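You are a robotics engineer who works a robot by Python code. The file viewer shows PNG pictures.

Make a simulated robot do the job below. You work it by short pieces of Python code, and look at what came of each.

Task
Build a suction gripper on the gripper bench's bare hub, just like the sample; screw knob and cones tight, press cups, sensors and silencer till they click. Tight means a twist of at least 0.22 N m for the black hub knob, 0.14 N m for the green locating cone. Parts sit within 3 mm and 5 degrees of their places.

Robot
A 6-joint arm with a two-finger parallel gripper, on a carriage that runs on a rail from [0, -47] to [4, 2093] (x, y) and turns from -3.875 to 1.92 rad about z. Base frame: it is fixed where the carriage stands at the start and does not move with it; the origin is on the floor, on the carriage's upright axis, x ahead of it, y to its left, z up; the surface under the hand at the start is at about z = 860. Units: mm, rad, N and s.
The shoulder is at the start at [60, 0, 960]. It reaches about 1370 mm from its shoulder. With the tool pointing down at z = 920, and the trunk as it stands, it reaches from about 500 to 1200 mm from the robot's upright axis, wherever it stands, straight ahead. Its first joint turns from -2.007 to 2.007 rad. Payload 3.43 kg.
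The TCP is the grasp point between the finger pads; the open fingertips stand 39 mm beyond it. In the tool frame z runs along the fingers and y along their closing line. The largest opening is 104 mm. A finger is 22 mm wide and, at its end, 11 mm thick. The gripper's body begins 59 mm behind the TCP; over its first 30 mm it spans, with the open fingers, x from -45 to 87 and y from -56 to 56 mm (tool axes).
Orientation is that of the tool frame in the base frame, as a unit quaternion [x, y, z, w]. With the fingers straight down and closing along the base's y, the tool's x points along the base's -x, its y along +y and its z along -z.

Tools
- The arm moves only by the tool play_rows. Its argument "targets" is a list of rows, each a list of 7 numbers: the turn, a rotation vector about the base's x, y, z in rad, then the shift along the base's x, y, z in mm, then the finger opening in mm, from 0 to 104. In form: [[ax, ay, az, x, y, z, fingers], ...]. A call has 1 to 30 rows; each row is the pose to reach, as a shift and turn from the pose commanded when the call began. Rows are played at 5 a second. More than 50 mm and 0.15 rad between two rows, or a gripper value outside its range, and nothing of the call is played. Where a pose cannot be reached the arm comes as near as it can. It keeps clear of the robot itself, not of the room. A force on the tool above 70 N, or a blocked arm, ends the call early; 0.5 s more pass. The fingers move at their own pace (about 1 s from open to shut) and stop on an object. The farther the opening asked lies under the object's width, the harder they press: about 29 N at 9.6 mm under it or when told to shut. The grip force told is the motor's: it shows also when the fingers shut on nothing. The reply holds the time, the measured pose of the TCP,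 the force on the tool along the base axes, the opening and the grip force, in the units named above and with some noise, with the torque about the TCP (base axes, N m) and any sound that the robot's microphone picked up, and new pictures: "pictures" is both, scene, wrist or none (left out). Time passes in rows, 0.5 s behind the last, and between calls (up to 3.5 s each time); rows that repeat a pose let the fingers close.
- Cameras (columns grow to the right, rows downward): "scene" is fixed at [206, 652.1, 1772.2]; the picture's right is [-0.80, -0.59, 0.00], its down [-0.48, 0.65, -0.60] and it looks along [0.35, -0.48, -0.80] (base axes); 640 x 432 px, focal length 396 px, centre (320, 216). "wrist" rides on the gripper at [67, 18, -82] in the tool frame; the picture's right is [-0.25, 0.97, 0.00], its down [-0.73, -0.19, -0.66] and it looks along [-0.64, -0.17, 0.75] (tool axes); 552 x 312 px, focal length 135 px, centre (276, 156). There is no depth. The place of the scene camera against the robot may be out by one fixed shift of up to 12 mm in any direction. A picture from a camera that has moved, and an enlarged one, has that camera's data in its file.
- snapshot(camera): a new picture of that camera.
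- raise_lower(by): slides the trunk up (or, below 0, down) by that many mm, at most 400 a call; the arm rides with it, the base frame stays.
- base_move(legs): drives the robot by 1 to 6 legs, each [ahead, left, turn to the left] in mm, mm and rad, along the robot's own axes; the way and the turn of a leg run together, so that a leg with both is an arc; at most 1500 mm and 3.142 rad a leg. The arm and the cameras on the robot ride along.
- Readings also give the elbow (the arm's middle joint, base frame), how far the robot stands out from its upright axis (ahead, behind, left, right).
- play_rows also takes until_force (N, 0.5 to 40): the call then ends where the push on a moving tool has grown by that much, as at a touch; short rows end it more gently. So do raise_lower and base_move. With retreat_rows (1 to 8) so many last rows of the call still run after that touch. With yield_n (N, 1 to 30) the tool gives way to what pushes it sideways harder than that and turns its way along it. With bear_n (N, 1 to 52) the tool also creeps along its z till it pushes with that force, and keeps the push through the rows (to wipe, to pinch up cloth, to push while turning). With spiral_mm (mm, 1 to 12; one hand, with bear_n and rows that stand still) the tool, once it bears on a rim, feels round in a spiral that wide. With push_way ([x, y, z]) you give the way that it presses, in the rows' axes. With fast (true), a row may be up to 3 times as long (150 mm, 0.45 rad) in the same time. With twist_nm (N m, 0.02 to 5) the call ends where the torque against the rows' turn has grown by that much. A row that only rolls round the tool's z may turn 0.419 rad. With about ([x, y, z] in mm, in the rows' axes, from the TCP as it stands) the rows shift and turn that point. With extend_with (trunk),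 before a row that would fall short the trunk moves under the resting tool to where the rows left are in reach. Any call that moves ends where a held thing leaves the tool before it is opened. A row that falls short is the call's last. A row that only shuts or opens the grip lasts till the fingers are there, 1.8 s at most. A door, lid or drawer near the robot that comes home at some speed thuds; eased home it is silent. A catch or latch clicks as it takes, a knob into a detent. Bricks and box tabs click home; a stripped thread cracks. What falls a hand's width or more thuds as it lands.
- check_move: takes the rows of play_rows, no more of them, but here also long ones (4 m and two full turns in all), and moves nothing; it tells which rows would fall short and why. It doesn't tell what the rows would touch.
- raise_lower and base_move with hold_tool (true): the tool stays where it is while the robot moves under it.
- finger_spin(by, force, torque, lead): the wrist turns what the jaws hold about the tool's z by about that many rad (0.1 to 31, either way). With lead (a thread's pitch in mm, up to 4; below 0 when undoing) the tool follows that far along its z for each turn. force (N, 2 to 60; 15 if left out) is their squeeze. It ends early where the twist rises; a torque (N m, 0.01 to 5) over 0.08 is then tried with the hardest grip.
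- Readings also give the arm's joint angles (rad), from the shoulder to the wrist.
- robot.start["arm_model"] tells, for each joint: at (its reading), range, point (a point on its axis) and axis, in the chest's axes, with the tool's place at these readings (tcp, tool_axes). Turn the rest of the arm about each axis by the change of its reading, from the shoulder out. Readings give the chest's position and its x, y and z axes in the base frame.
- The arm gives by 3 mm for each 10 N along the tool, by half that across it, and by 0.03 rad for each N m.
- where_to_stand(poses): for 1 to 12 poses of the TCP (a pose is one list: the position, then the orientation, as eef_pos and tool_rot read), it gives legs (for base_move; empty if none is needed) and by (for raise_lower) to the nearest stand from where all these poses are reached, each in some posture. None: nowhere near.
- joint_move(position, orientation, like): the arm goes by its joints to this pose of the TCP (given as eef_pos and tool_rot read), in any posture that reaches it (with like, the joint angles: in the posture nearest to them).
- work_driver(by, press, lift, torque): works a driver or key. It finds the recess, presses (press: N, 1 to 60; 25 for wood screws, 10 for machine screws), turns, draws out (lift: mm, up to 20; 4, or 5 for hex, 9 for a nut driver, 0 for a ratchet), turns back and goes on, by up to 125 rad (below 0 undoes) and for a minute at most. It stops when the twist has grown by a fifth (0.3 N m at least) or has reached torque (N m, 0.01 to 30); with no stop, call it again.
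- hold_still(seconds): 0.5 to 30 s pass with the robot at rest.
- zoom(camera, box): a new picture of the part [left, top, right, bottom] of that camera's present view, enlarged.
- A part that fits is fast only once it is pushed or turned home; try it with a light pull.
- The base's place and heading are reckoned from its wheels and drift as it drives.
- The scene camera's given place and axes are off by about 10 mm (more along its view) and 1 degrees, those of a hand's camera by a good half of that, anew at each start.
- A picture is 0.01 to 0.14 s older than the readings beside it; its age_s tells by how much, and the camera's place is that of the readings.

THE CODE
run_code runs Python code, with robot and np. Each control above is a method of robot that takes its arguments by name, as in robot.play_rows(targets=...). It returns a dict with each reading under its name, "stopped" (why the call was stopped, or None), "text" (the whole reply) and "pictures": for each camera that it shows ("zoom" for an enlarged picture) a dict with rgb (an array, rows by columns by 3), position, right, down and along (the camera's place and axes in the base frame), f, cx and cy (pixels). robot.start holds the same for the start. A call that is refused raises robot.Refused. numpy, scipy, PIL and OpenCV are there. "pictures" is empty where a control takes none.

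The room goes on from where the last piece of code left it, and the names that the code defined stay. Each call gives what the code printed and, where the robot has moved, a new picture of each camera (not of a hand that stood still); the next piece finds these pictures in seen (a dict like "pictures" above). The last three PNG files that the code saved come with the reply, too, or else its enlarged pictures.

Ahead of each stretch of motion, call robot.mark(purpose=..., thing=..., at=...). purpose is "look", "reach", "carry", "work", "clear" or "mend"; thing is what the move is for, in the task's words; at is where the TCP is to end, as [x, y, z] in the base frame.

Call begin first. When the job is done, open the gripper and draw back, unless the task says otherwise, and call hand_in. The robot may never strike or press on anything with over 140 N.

Request:
begin()

```text
The code runs in /workdir/runs/start0.
time_s: 0.0
eef_pos: [700.6, 117.6, 1175.7]
tool_rot: [0.0, 1.0, 0.0, 0.0]
contact_force: [-0.2, 0.8, 0.1]
torque: [-0.03, 0.01, 0.0]
finger_gap: 103.9
grasp_force: 0.1
joint angles: [-0.183, 0.291, 0.0, 1.868, 0.0, 0.983, 0.183]
elbow: [296.2, 43.3, 1608.5]
trunk travel left (down, up): [-575.0, 415.0]
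robot x, y, heading: [0.4, 2.1, -0.0]
stands out: [764.0, 260.0, 2324.0, 277.0]
chest position: [1.0, 0.6, 959.9]
chest axes: [[1.0, 0.0, 0.0], [0.0, 1.0, 0.0], [0.0, 0.0, 1.0]]
at 0 s; pictures: scene, wrist
```

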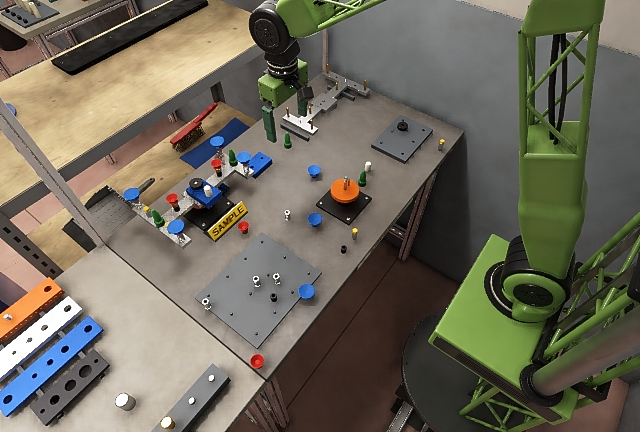

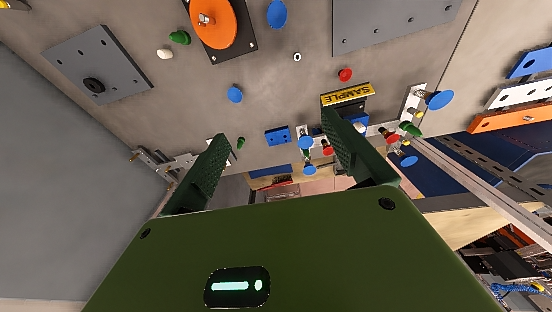

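```python
from PIL import Image
import json
print({k:v for k,v in robot.start.items() if k not in('pictures','text')})
for k,p in robot.start['pictures'].items():
    print(k,{a:b for a,b in p.items() if a!='rgb'})
def Z(cam,box,name):
    r=robot.zoom(camera=cam,box=box)
    p=r['pictures']['zoom']
    Image.fromarray(p['rgb']).save(name+'.png')
    print(name,p['rgb'].shape,{a:b for a,b in p.items() if a!='rgb'})
    return p
z1=Z('scene',[110,125,290,260],'z1')
z2=Z('scene',[270,60,460,200],'z2')
z3=Z('scene',[190,150,390,380],'z3')
```

```text
{'stopped': None, 'time_s': 0.0, 'eef_pos': [700.6, 117.6, 1175.7], 'tool_rot': [0.0, 1.0, 0.0, 0.0], 'contact_force': [-0.2, 0.8, 0.1], 'torque': [-0.03, 0.01, 0.0], 'finger_gap': 103.9, 'grasp_force': 0.1, 'joint angles': [-0.183, 0.291, 0.0, 1.868, 0.0, 0.983, 0.183], 'elbow': [296.2, 43.3, 1608.5], 'trunk travel left (down, up)': [-575.0, 415.0], 'robot x, y, heading': [0.4, 2.1, -0.0], 'stands out': [764.0, 260.0, 2324.0, 277.0], 'chest position': [1.0, 0.6, 959.9], 'chest axes': [[1.0, 0.0, 0.0], [0.0, 1.0, 0.0], [0.0, 0.0, 1.0]], 'arm_model': {'at': [-0.18274, 0.29164, 0.0, 1.86803, -0.00017, 0.9821, 0.18274], 'range': [[-1.95477, 1.95477], [-0.31416, 2.70526], [0.0, 0.0], [0.03491, 2.56563], [-2.86234, 2.86234], [-2.00713, 2.00713], [-3.00197, 3.00197]], 'point': [[60.0, 0.0, -100.0], [60.0, 0.0, 0.0], [118.5, 10.8, 198.3], [298.8, 44.1, 647.5], [444.5, 71.0, 604.4], [700.3, 118.3, 430.7], [700.3, 118.3, 360.7]], 'axis': [[0.0, 0.0, -1.0], [-0.1817, 0.9834, 0.0], [0.0, 0.0, 0.0], [-0.1817, 0.9834, 0.0], [0.8178, 0.1511, -0.5554], [-0.1817, 0.9833, -0.0001], [0.0, -0.0001, -1.0]], 'slides': [False, False, False, False, False, False, False], 'tcp': [700.3, 118.3, 216.2], 'tool_axes': [[-1.0, 0.0, 0.0], [0.0, 1.0, -0.0001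], [0.0, -0.0001, -1.0]]}}
scene {'position': array([ 206. ,  652.1, 1772.2]), 'right': array([-0.8047, -0.5937,  0.    ]), 'down': array([-0.4769,  0.6463, -0.5957]), 'along': array([ 0.3537, -0.4794, -0.8032]), 'f': 395.7, 'cx': 320.0, 'cy': 216.0, 'age_s': 0.077}
wrist {'position': array([ 633.3,  134.9, 1257.5]), 'right': array([2.549e-01, 9.670e-01, 1.000e-04]), 'down': array([ 0.7299, -0.1924,  0.6559]), 'along': array([ 0.6343, -0.1671, -0.7549]), 'f': 134.6, 'cx': 276.0, 'cy': 156.0, 'age_s': 0.078}
z1 (432, 640, 3) {'position': array([ 206. ,  652.1, 1772.2]), 'right': array([-0.8047, -0.5937,  0.    ]), 'down': array([-0.4769,  0.6463, -0.5957]), 'along': array([ 0.3537, -0.4794, -0.8032]), 'f': 1266.3, 'cx': 704.0, 'cy': 291.2, 'age_s': 0.077}
z2 (432, 640, 3) {'position': array([ 206. ,  652.1, 1772.2]), 'right': array([-0.8047, -0.5937,  0.    ]), 'down': array([-0.4769,  0.6463, -0.5957]), 'along': array([ 0.3537, -0.4794, -0.8032]), 'f': 1221.1, 'cx': 181.1, 'cy': 481.4, 'age_s': 0.077}
z3 (432, 640, 3) {'position': array([ 206. ,  652.1, 1772.2]), 'right': array([-0.8047, -0.5937,  0.    ]), 'down': array([-0.4769,  0.6463, -0.5957]), 'along': array([ 0.3537, -0.4794, -0.8032]), 'f': 743.3, 'cx': 376.3, 'cy': 124.0, 'age_s': 0.077}
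at 0 s; pictures: z1.png, z2.png, z3.png
```

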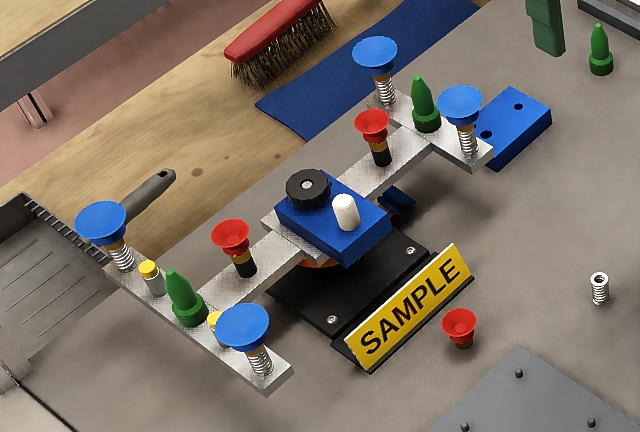

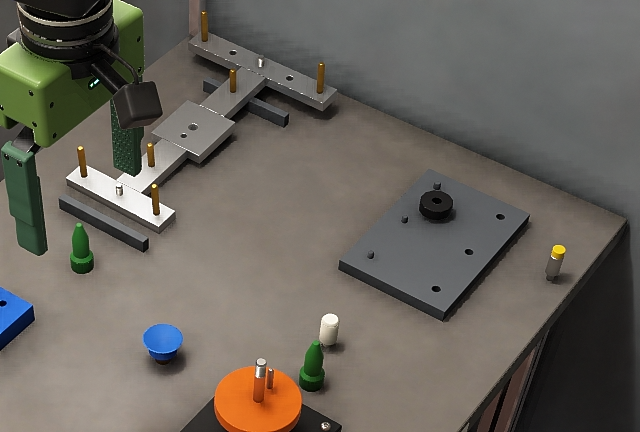

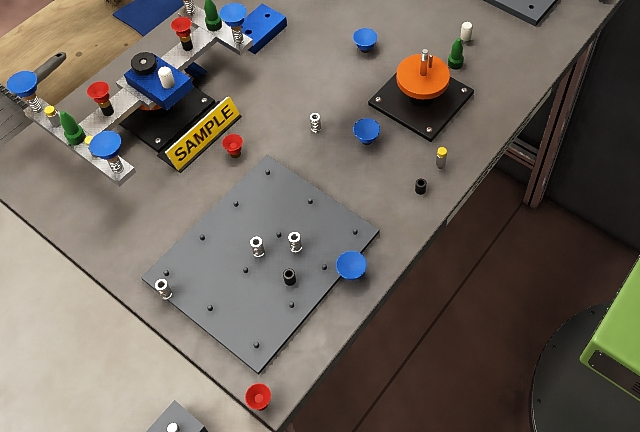

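```python
def Z(cam,box,name,up=1):
    r=robot.zoom(camera=cam,box=box)
    p=r['pictures']['zoom']
    im=Image.fromarray(p['rgb'])
    if up!=1: im=im.resize((int(im.width*up),int(im.height*up)),Image.LANCZOS)
    im.save(name+'.png')
    print(name,p['rgb'].shape,p['f'],p['cx'],p['cy'])
    return p
s1=Z('scene',[115,180,205,252],'s1',2)
s2=Z('scene',[165,160,255,232],'s2',2)
s3=Z('scene',[195,125,285,197],'s3',2)
```

```text
s1 (432, 640, 3) 2374.3 1280.0 216.0
s2 (432, 640, 3) 2374.3 980.0 336.0
s3 (432, 640, 3) 2374.3 800.0 546.0
at 0 s; pictures: s1.png, s2.png, s3.png
```

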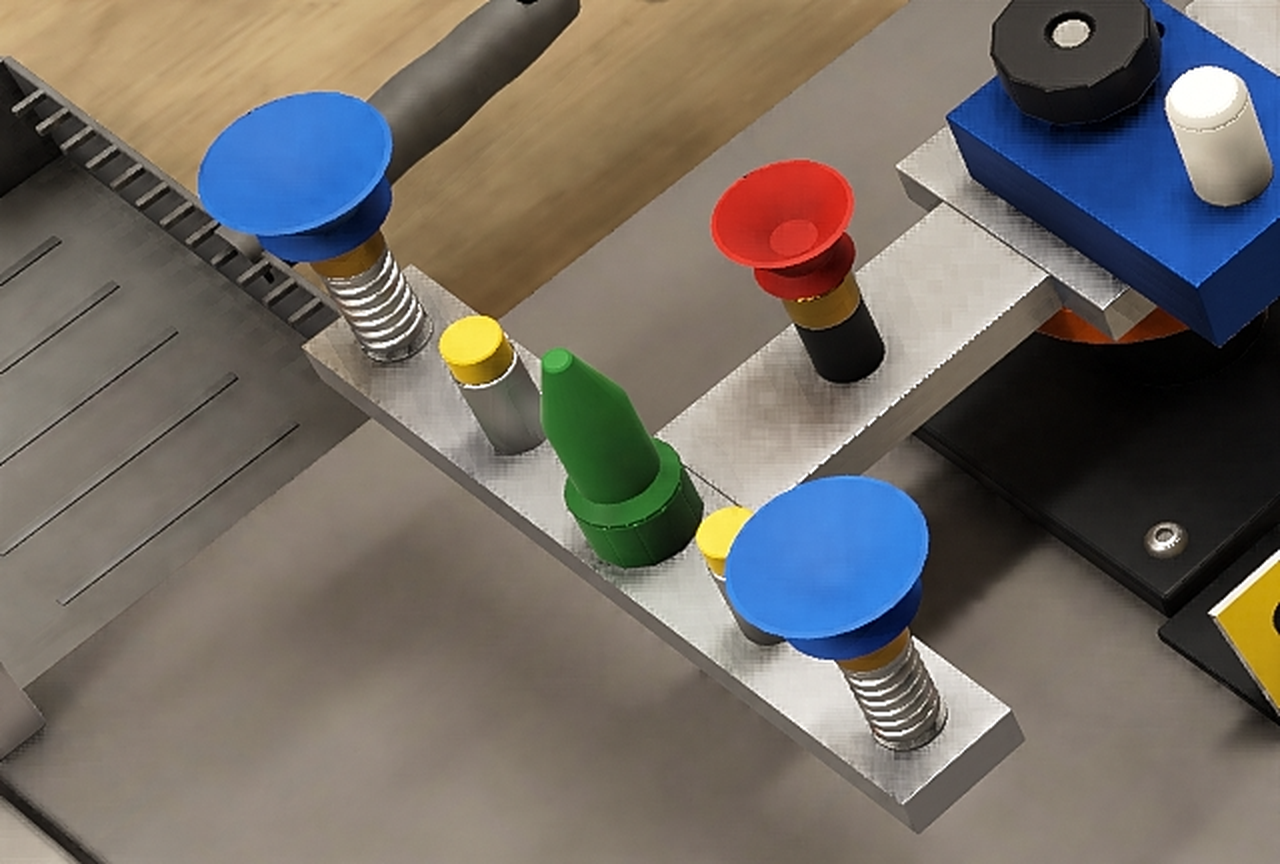

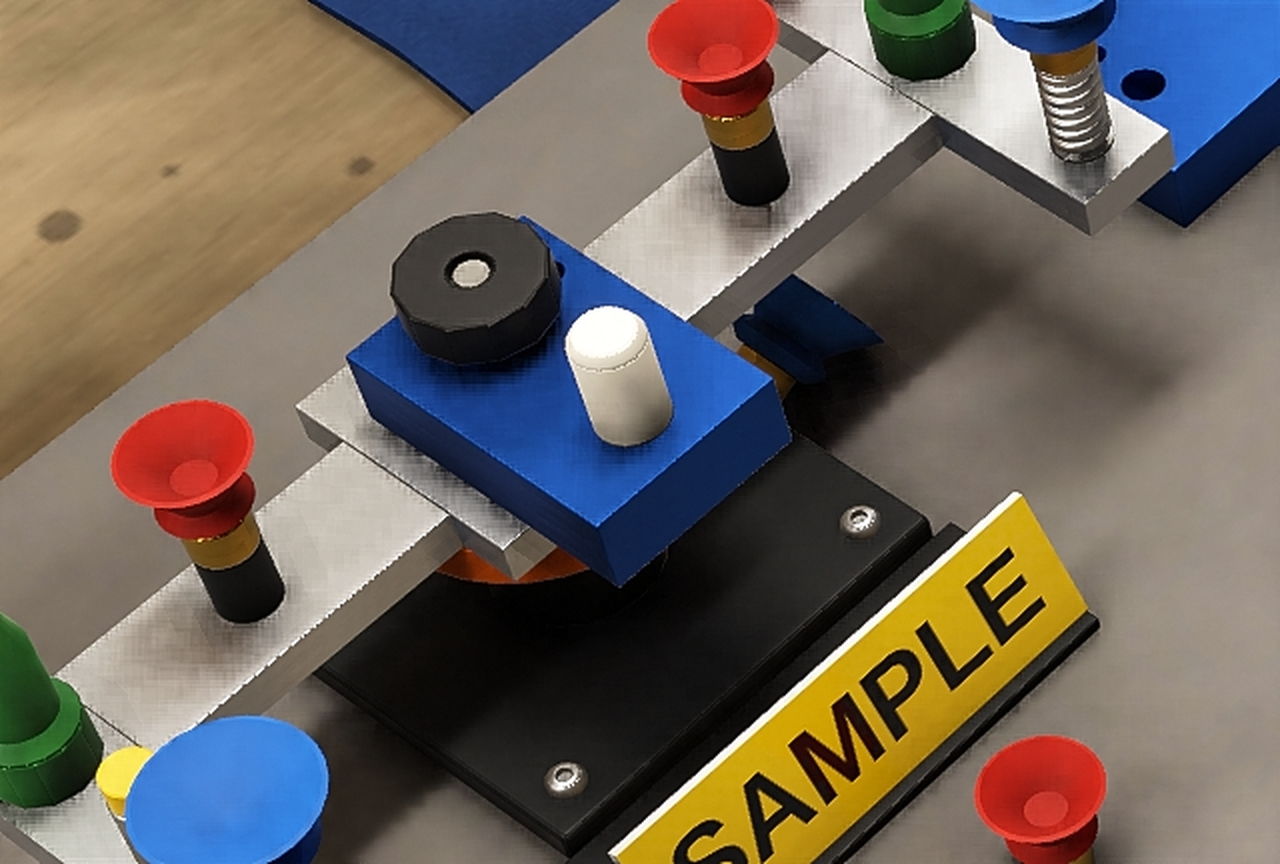

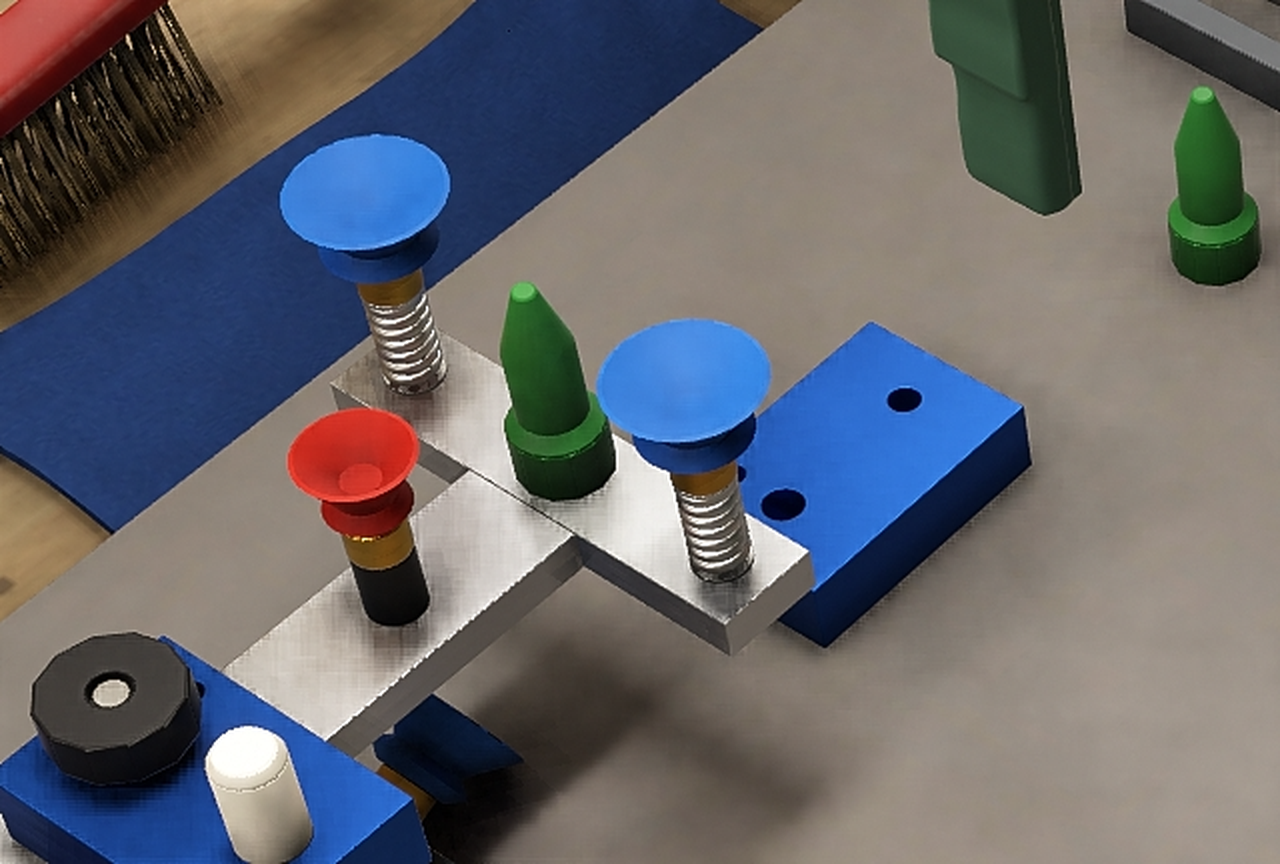

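```python
s4=Z('scene',[275,80,355,152],'s4',2)
s5=Z('scene',[300,60,400,132],'s5',2)
s6=Z('scene',[300,155,400,227],'s6',2)
```

```text
s4 (432, 640, 3) 2374.3 350.0 816.0
s5 (432, 640, 3) 2374.3 140.0 936.0
s6 (432, 640, 3) 2374.3 140.0 366.0
at 0 s; pictures: s4.png, s5.png, s6.png
```

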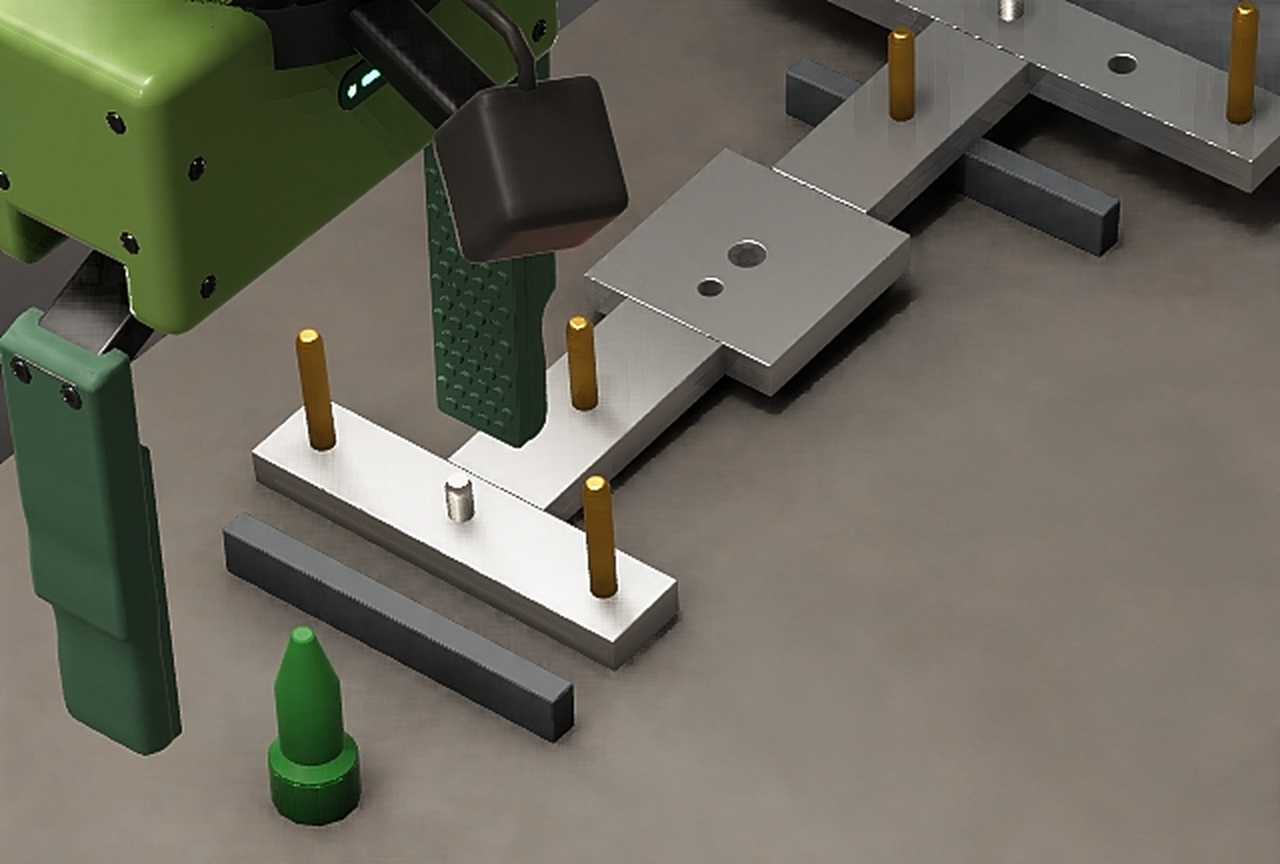

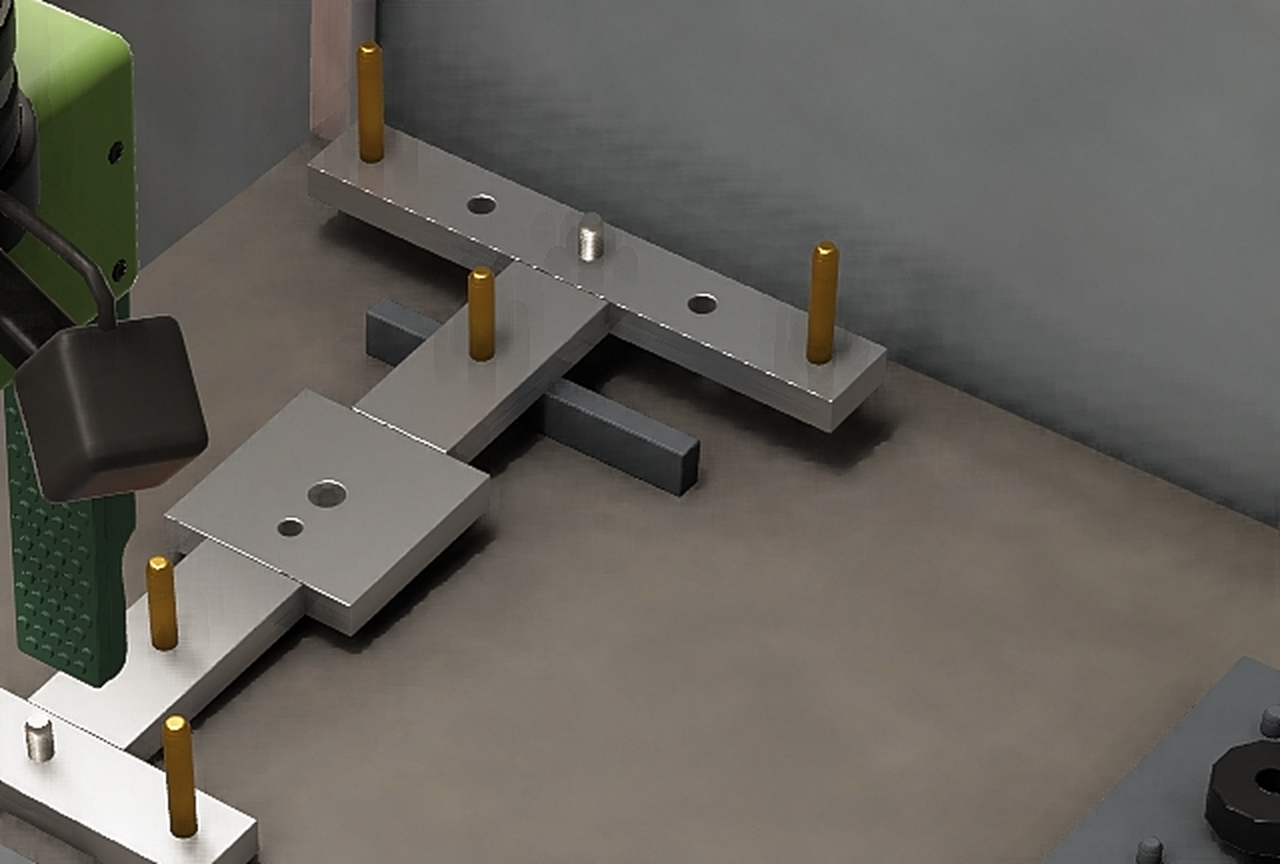

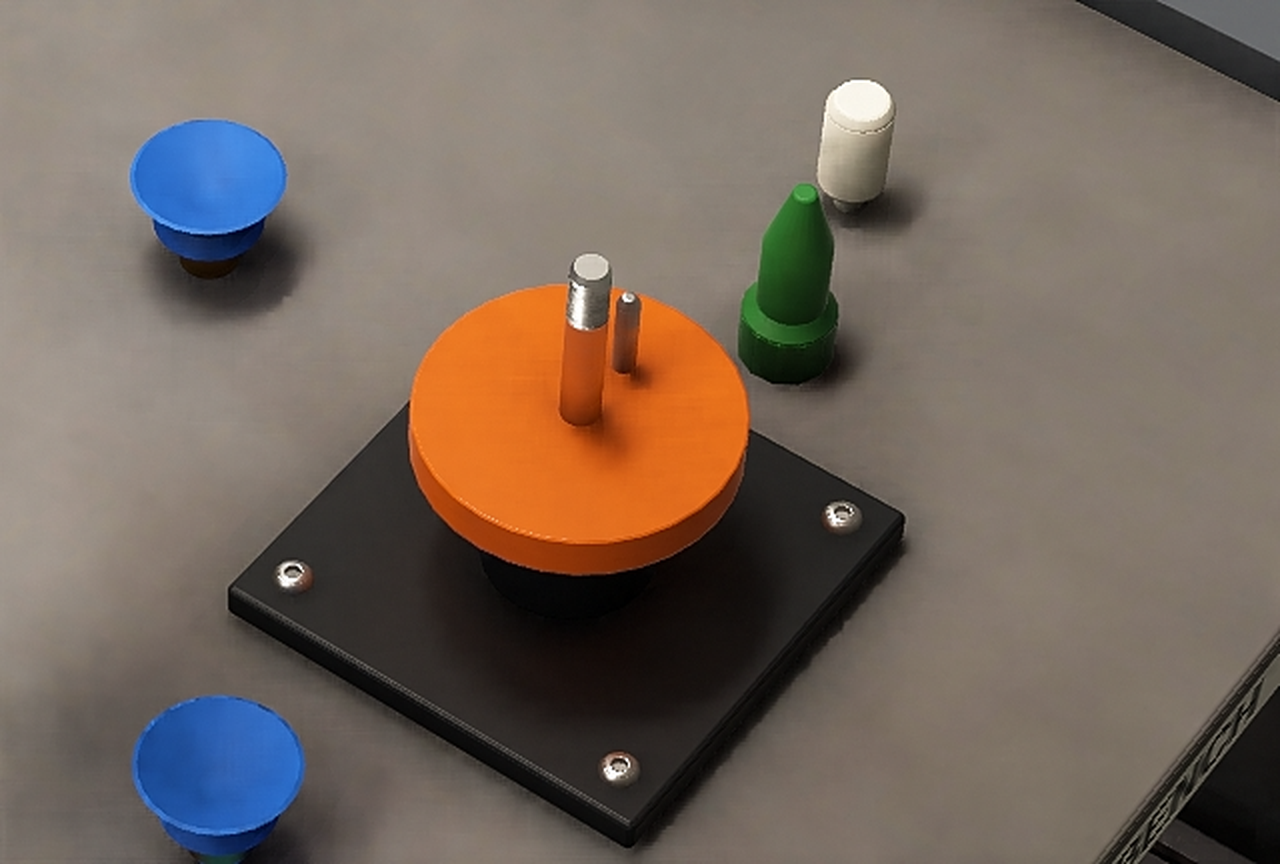

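```python
s7=Z('scene',[360,100,460,172],'s7',2)
s8=Z('scene',[270,195,370,267],'s8',2)
s9=Z('scene',[225,255,325,327],'s9',2)
```

```text
s7 (432, 640, 3) 2374.3 -220.0 696.0
s8 (432, 640, 3) 2374.3 320.0 126.0
s9 (432, 640, 3) 2374.3 590.0 -234.0
at 0 s; pictures: s7.png, s8.png, s9.png
```

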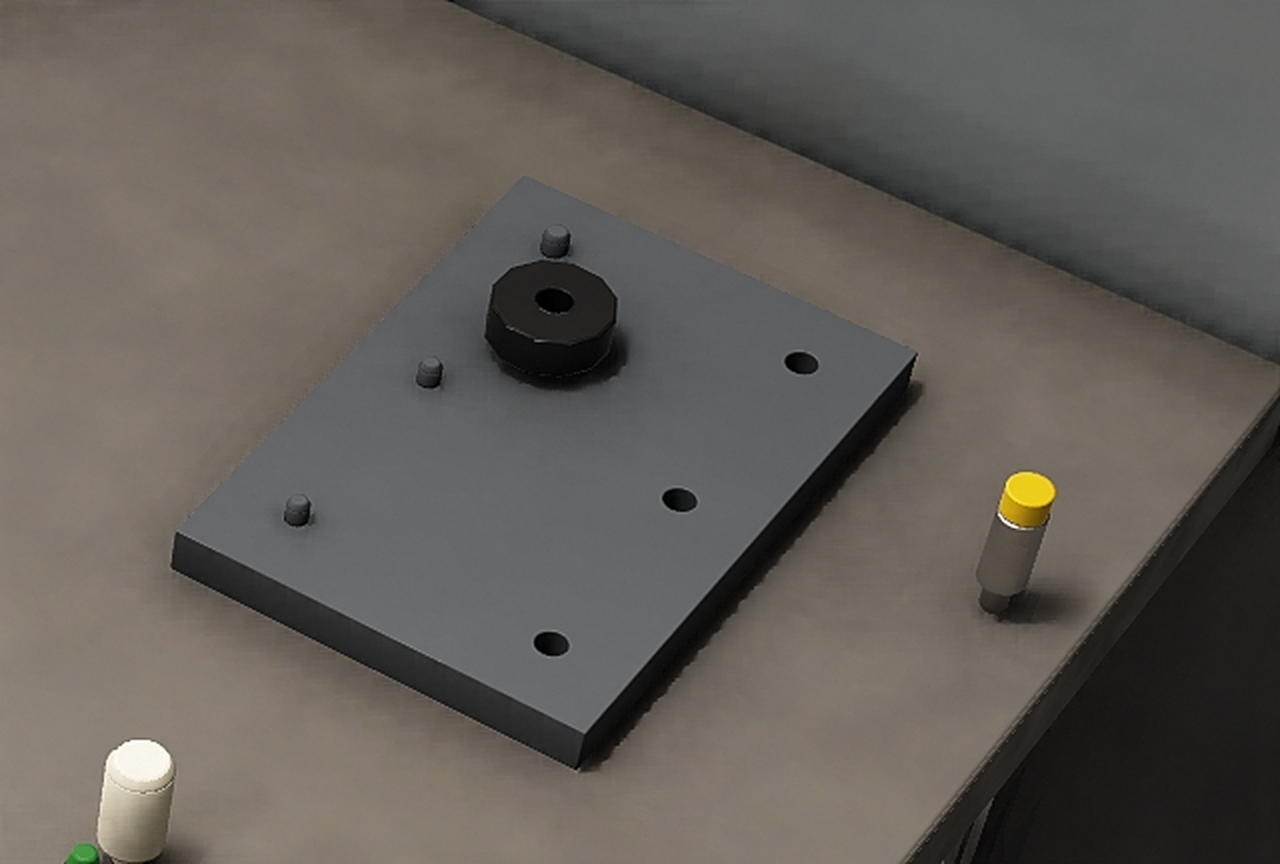

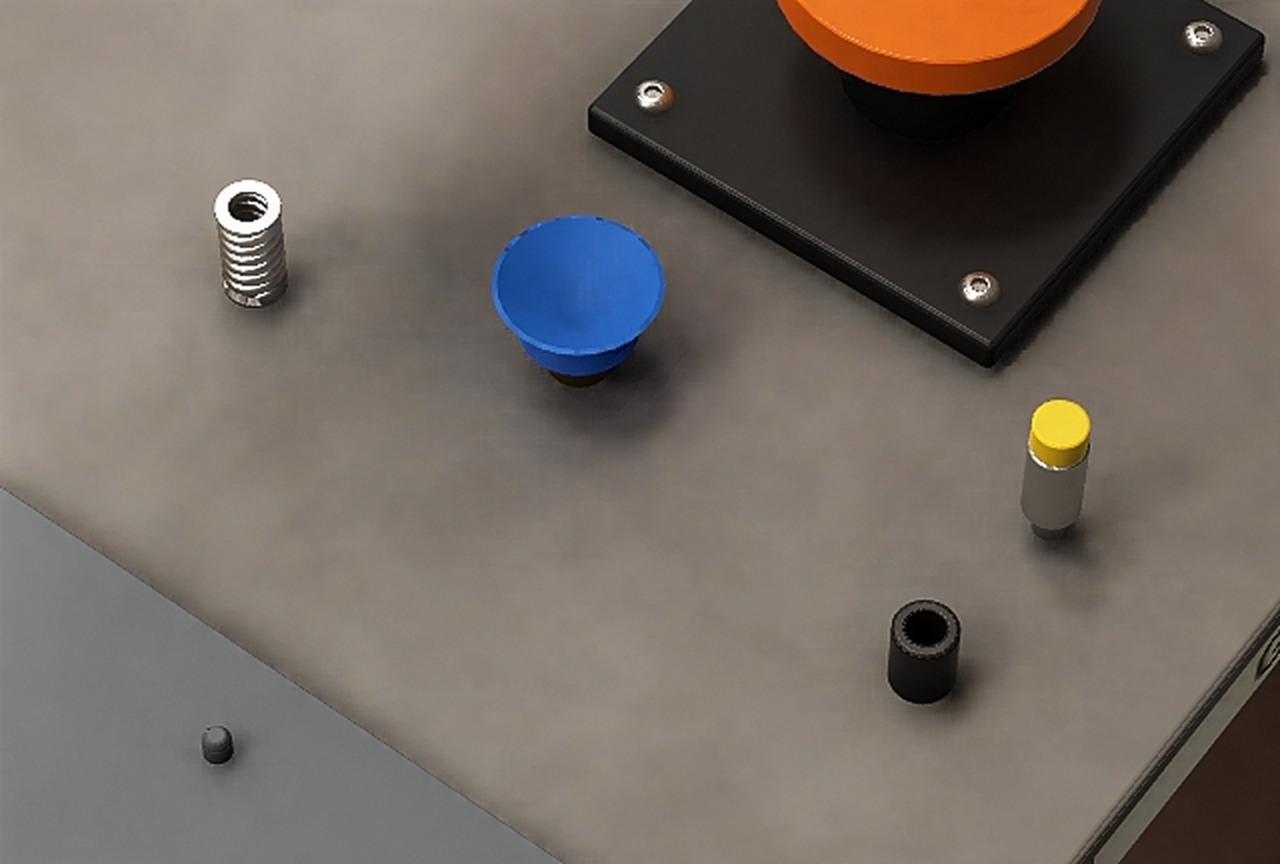

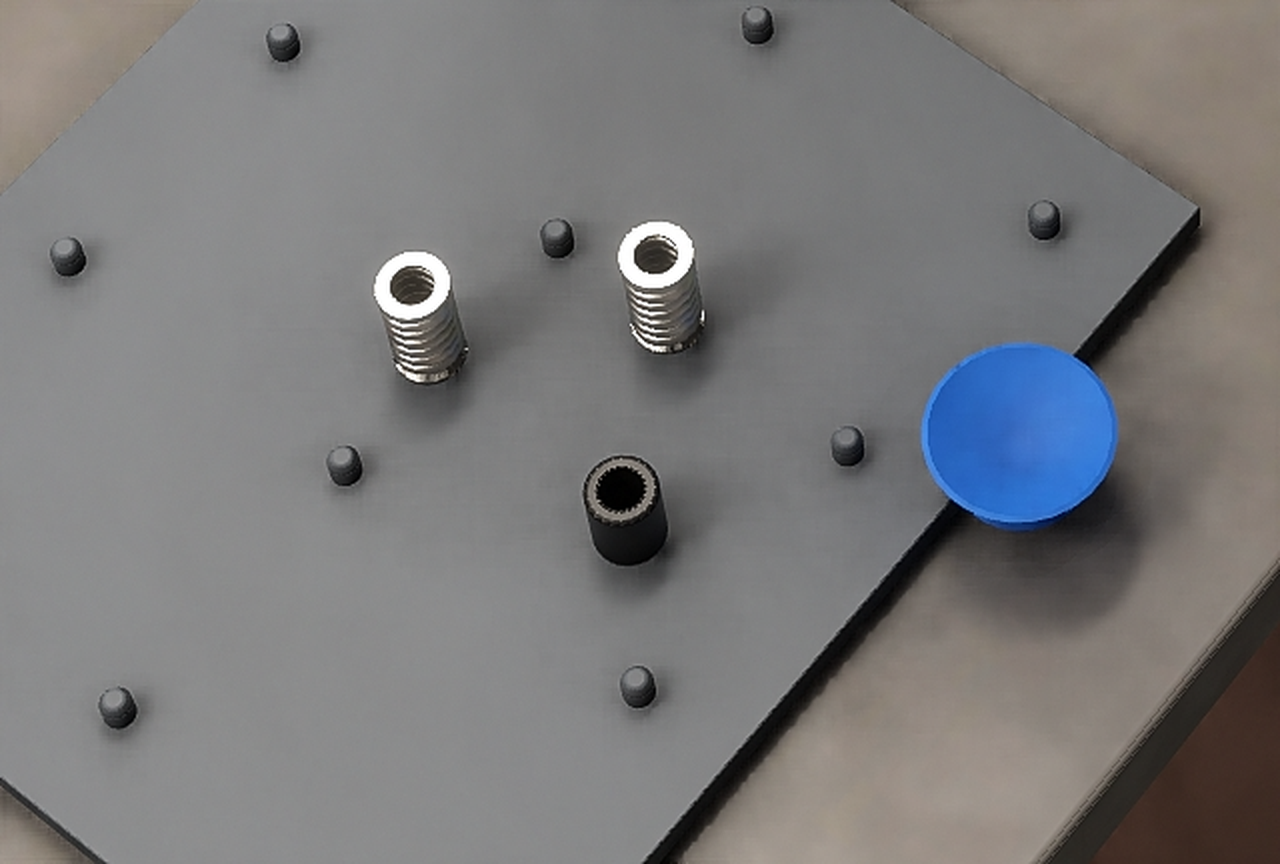

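```python
s10=Z('scene',[185,280,285,380],'s10',2)
w1=Z('wrist',[250,90,460,190],'w1',2)
w2=Z('wrist',[140,0,320,110],'w2',2)
```

```text
s10 (432, 640, 3) 1709.5 687.2 -276.5
w1 (312, 552, 3) 353.9 68.3 198.1
w2 (312, 552, 3) 381.9 406.5 442.5
at 0 s; pictures: s10.png, w1.png, w2.png
```

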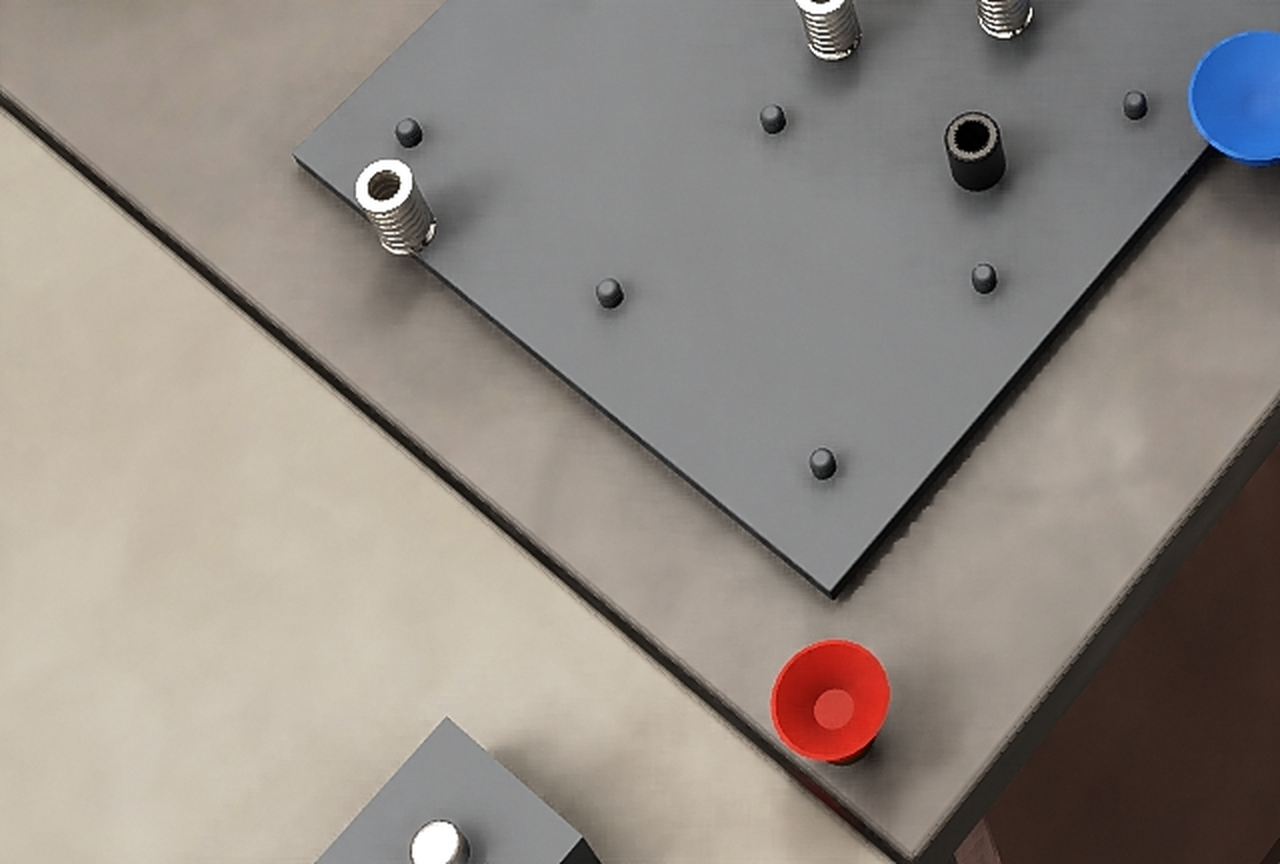

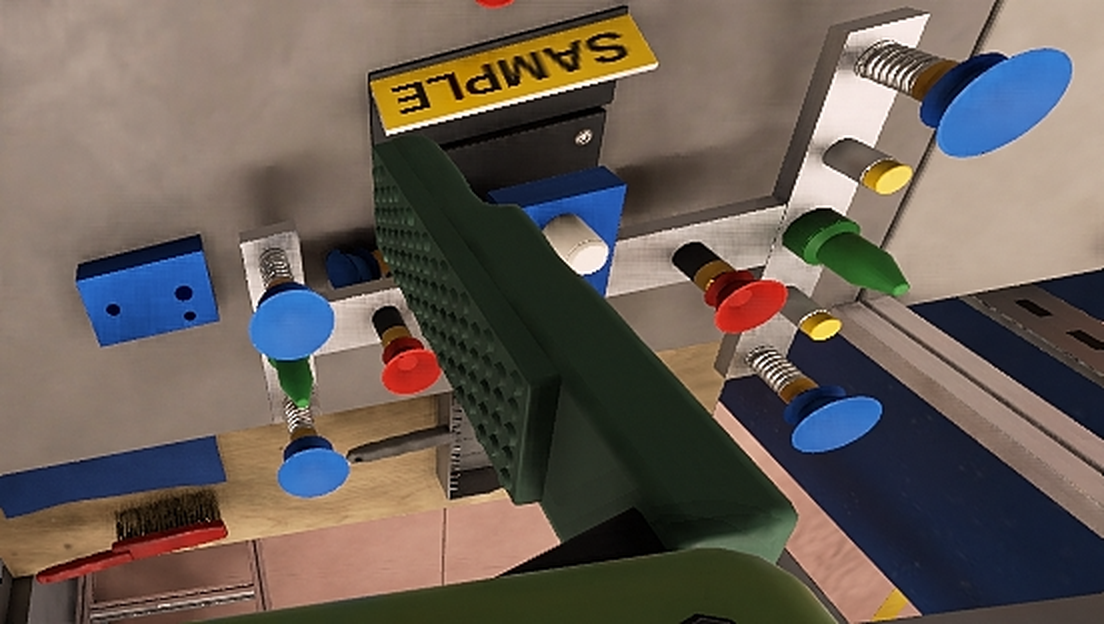

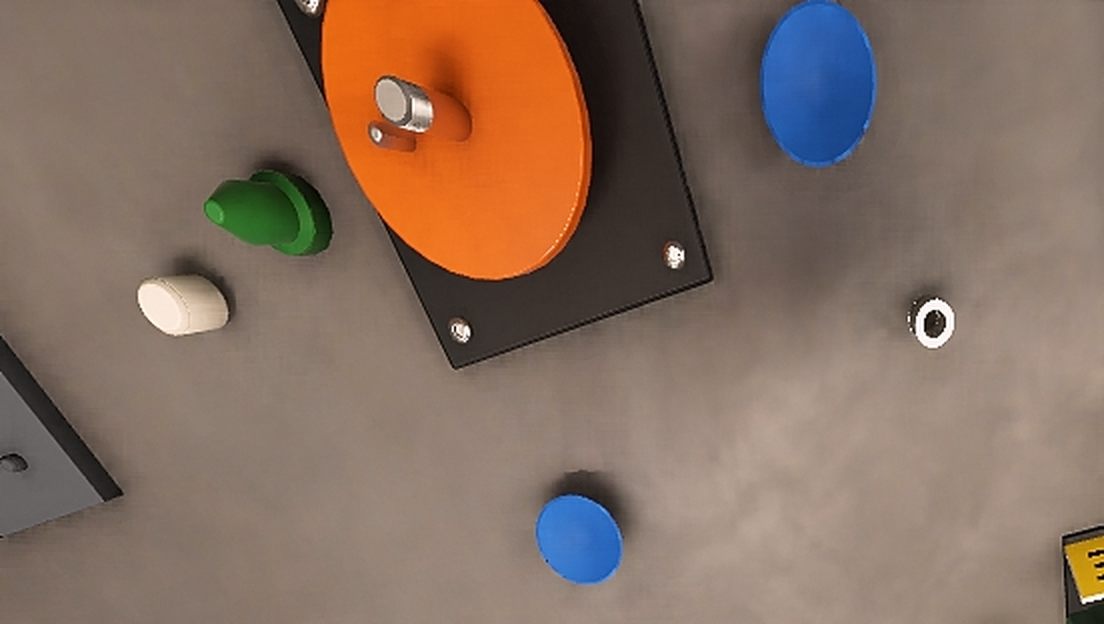

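```python
import time, cv2, os, pickle
from scipy.spatial.transform import Rotation as Rot
CAM={'scene':(640,432,395.7,320,216),'wrist':(552,312,134.6,276,156)}
def mosaic(cam,box=None,S=6):
    W,H,f,cx,cy=CAM[cam]
    if box is None: box=[0,0,W,H]
    l,t,r,b=box
    tw,th=W/S,H/S
    nx=int(np.ceil((r-l)/tw-1e-6)); ny=int(np.ceil((b-t)/th-1e-6))
    out=np.zeros((H*S,W*S,3),np.uint8)
    meta=None
    for j in range(ny):
        for i in range(nx):
            x0=min(l+i*tw,W-tw); y0=min(t+j*th,H-th)
            x0=round(x0*S)/S; y0=round(y0*S)/S
            p=robot.zoom(camera=cam,box=[x0,y0,x0+tw,y0+th])['pictures']['zoom']
            s=p['f']/(f*S)
            # affine tile -> mosaic (pixel-edge coordinates)
            ox=cx*S-p['cx']/s; oy=cy*S-p['cy']/s
            if abs(s-1)<2e-3 and abs(ox-round(ox))<0.15 and abs(oy-round(oy))<0.15:
                ox=int(round(ox));oy=int(round(oy))
                xa,ya=max(ox,0),max(oy,0); xb,yb=min(ox+W,W*S),min(oy+H,H*S)
                out[ya:yb,xa:xb]=p['rgb'][ya-oy:yb-oy,xa-ox:xb-ox]
            else:
                M=np.array([[1/s,0,ox+0.5/s-0.5],[0,1/s,oy+0.5/s-0.5]])
                w=cv2.warpAffine(p['rgb'],M,(W*S,H*S),flags=cv2.INTER_CUBIC,borderMode=cv2.BORDER_REPLICATE)
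                m=cv2.warpAffine(np.ones((H,W),np.uint8),M,(W*S,H*S),flags=cv2.INTER_NEAREST)>0
                out[m]=w[m]
            meta=p
    return dict(rgb=out,position=np.array(meta['position']),right=np.array(meta['right']),down=np.array(meta['down']),along=np.array(meta['along']),f=f*S,cx=cx*S,cy=cy*S,cam=cam)
t=time.time()
p=robot.zoom(camera='scene',box=[100.5,60,100.5+640/6,60+72])['pictures']['zoom']
print(time.time()-t,p['f'],p['cx'],p['cy'])
p=robot.zoom(camera='wrist',box=[92,52,184,104])['pictures']['zoom']
print(time.time()-t,p['f'],p['cx'],p['cy'])
```

```text
1.2547638416290283 2373.6 1316.6 935.8
1.8107380867004395 807.8 1104.0 624.0
at 0 s; pictures: 017_zoom.png, 018_zoom.png
```

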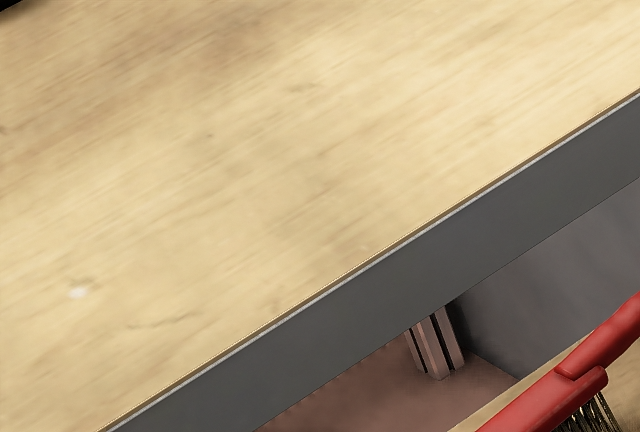

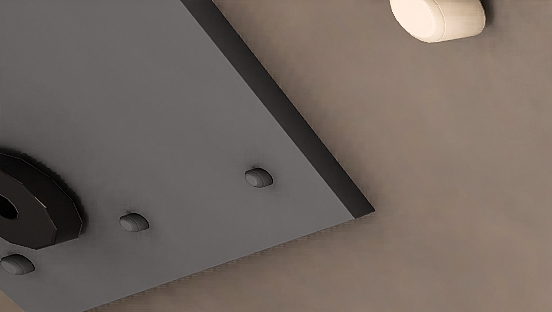

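```python
CAM={'scene':(640,432,2374.3/6,320,216),'wrist':(552,312,807.8/6,276,156)}
def mosaic(cam,box=None,S=6):
    W,H,f,cx,cy=CAM[cam]
    if box is None: box=[0,0,W,H]
    l,t,r,b=[int(v) for v in box]
    tw,th=W//S,H//S
    nx=int(np.ceil((r-l)/tw-1e-6)); ny=int(np.ceil((b-t)/th-1e-6))
    out=np.zeros((H*S,W*S,3),np.uint8)
    for j in range(ny):
        for i in range(nx):
            x0=max(0,min(l+i*tw,W-tw)); y0=max(0,min(t+j*th,H-th))
            p=robot.zoom(camera=cam,box=[x0,y0,x0+tw,y0+th])['pictures']['zoom']
            s=p['f']/(f*S)
            ox=cx*S-p['cx']/s; oy=cy*S-p['cy']/s
            if abs(s-1)<2e-4 and abs(ox-round(ox))<0.15 and abs(oy-round(oy))<0.15:
                ox=int(round(ox));oy=int(round(oy))
                xa,ya=max(ox,0),max(oy,0); xb,yb=min(ox+W,W*S),min(oy+H,H*S)
                out[ya:yb,xa:xb]=p['rgb'][ya-oy:yb-oy,xa-ox:xb-ox]
            else:
                M=np.array([[1/s,0,ox+0.5/s-0.5],[0,1/s,oy+0.5/s-0.5]])
                w=cv2.warpAffine(p['rgb'],M,(W*S,H*S),flags=cv2.INTER_CUBIC,borderMode=cv2.BORDER_REPLICATE)
                m=cv2.warpAffine(np.ones((H,W),np.uint8),M,(W*S,H*S),flags=cv2.INTER_NEAREST)>0
                out[m]=w[m]
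            meta=p
    return dict(rgb=out,position=np.array(meta['position']),right=np.array(meta['right']),down=np.array(meta['down']),along=np.array(meta['along']),f=f*S,cx=cx*S,cy=cy*S,cam=cam)
t=time.time()
S0=mosaic('scene',[80,40,500,400])
W0=mosaic('wrist',[0,0,552,208])
print(time.time()-t)
os.makedirs('data',exist_ok=True)
pickle.dump((S0,W0),open('data/m0.pkl','wb'))
def show(P,box,name,sc=1.0,pts=None,grid=0):
    l,t,r,b=[int(round(v)) for v in box]
    H,W=P['rgb'].shape[:2]
    l=max(l,0);t=max(t,0);r=min(r,W);b=min(b,H)
    im=cv2.resize(P['rgb'][t:b,l:r],None,fx=sc,fy=sc,interpolation=cv2.INTER_CUBIC if sc>=1 else cv2.INTER_AREA).copy()
    if grid:
        for x in range((l//grid+1)*grid,r,grid):
            cv2.line(im,(int((x-l)*sc),0),(int((x-l)*sc),8),(255,255,0),1); cv2.putText(im,str(x),(int((x-l)*sc)+2,20),0,0.4,(255,255,0),1)
        for y in range((t//grid+1)*grid,b,grid):
            cv2.line(im,(0,int((y-t)*sc)),(8,int((y-t)*sc)),(255,255,0),1); cv2.putText(im,str(y),(10,int((y-t)*sc)+4),0,0.4,(255,255,0),1)
    if pts is not None:
        for q in pts:
            cv2.drawMarker(im,(int(round((q[0]-l)*sc-0.5)),int(round((q[1]-t)*sc-0.5))),(255,0,255),cv2.MARKER_CROSS,9,1)
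    if name: Image.fromarray(im).save(name+'.png')
    return im
show(S0,[600,300,2900,2400],'a',0.55,grid=200)
show(W0,[0,0,1700,1250],'b',0.75,grid=200)
show(W0,[1500,0,3312,1250],'c',0.75,grid=200)
```

```text
27.71080732345581
at 0 s; pictures: a.png, b.png, c.png
```

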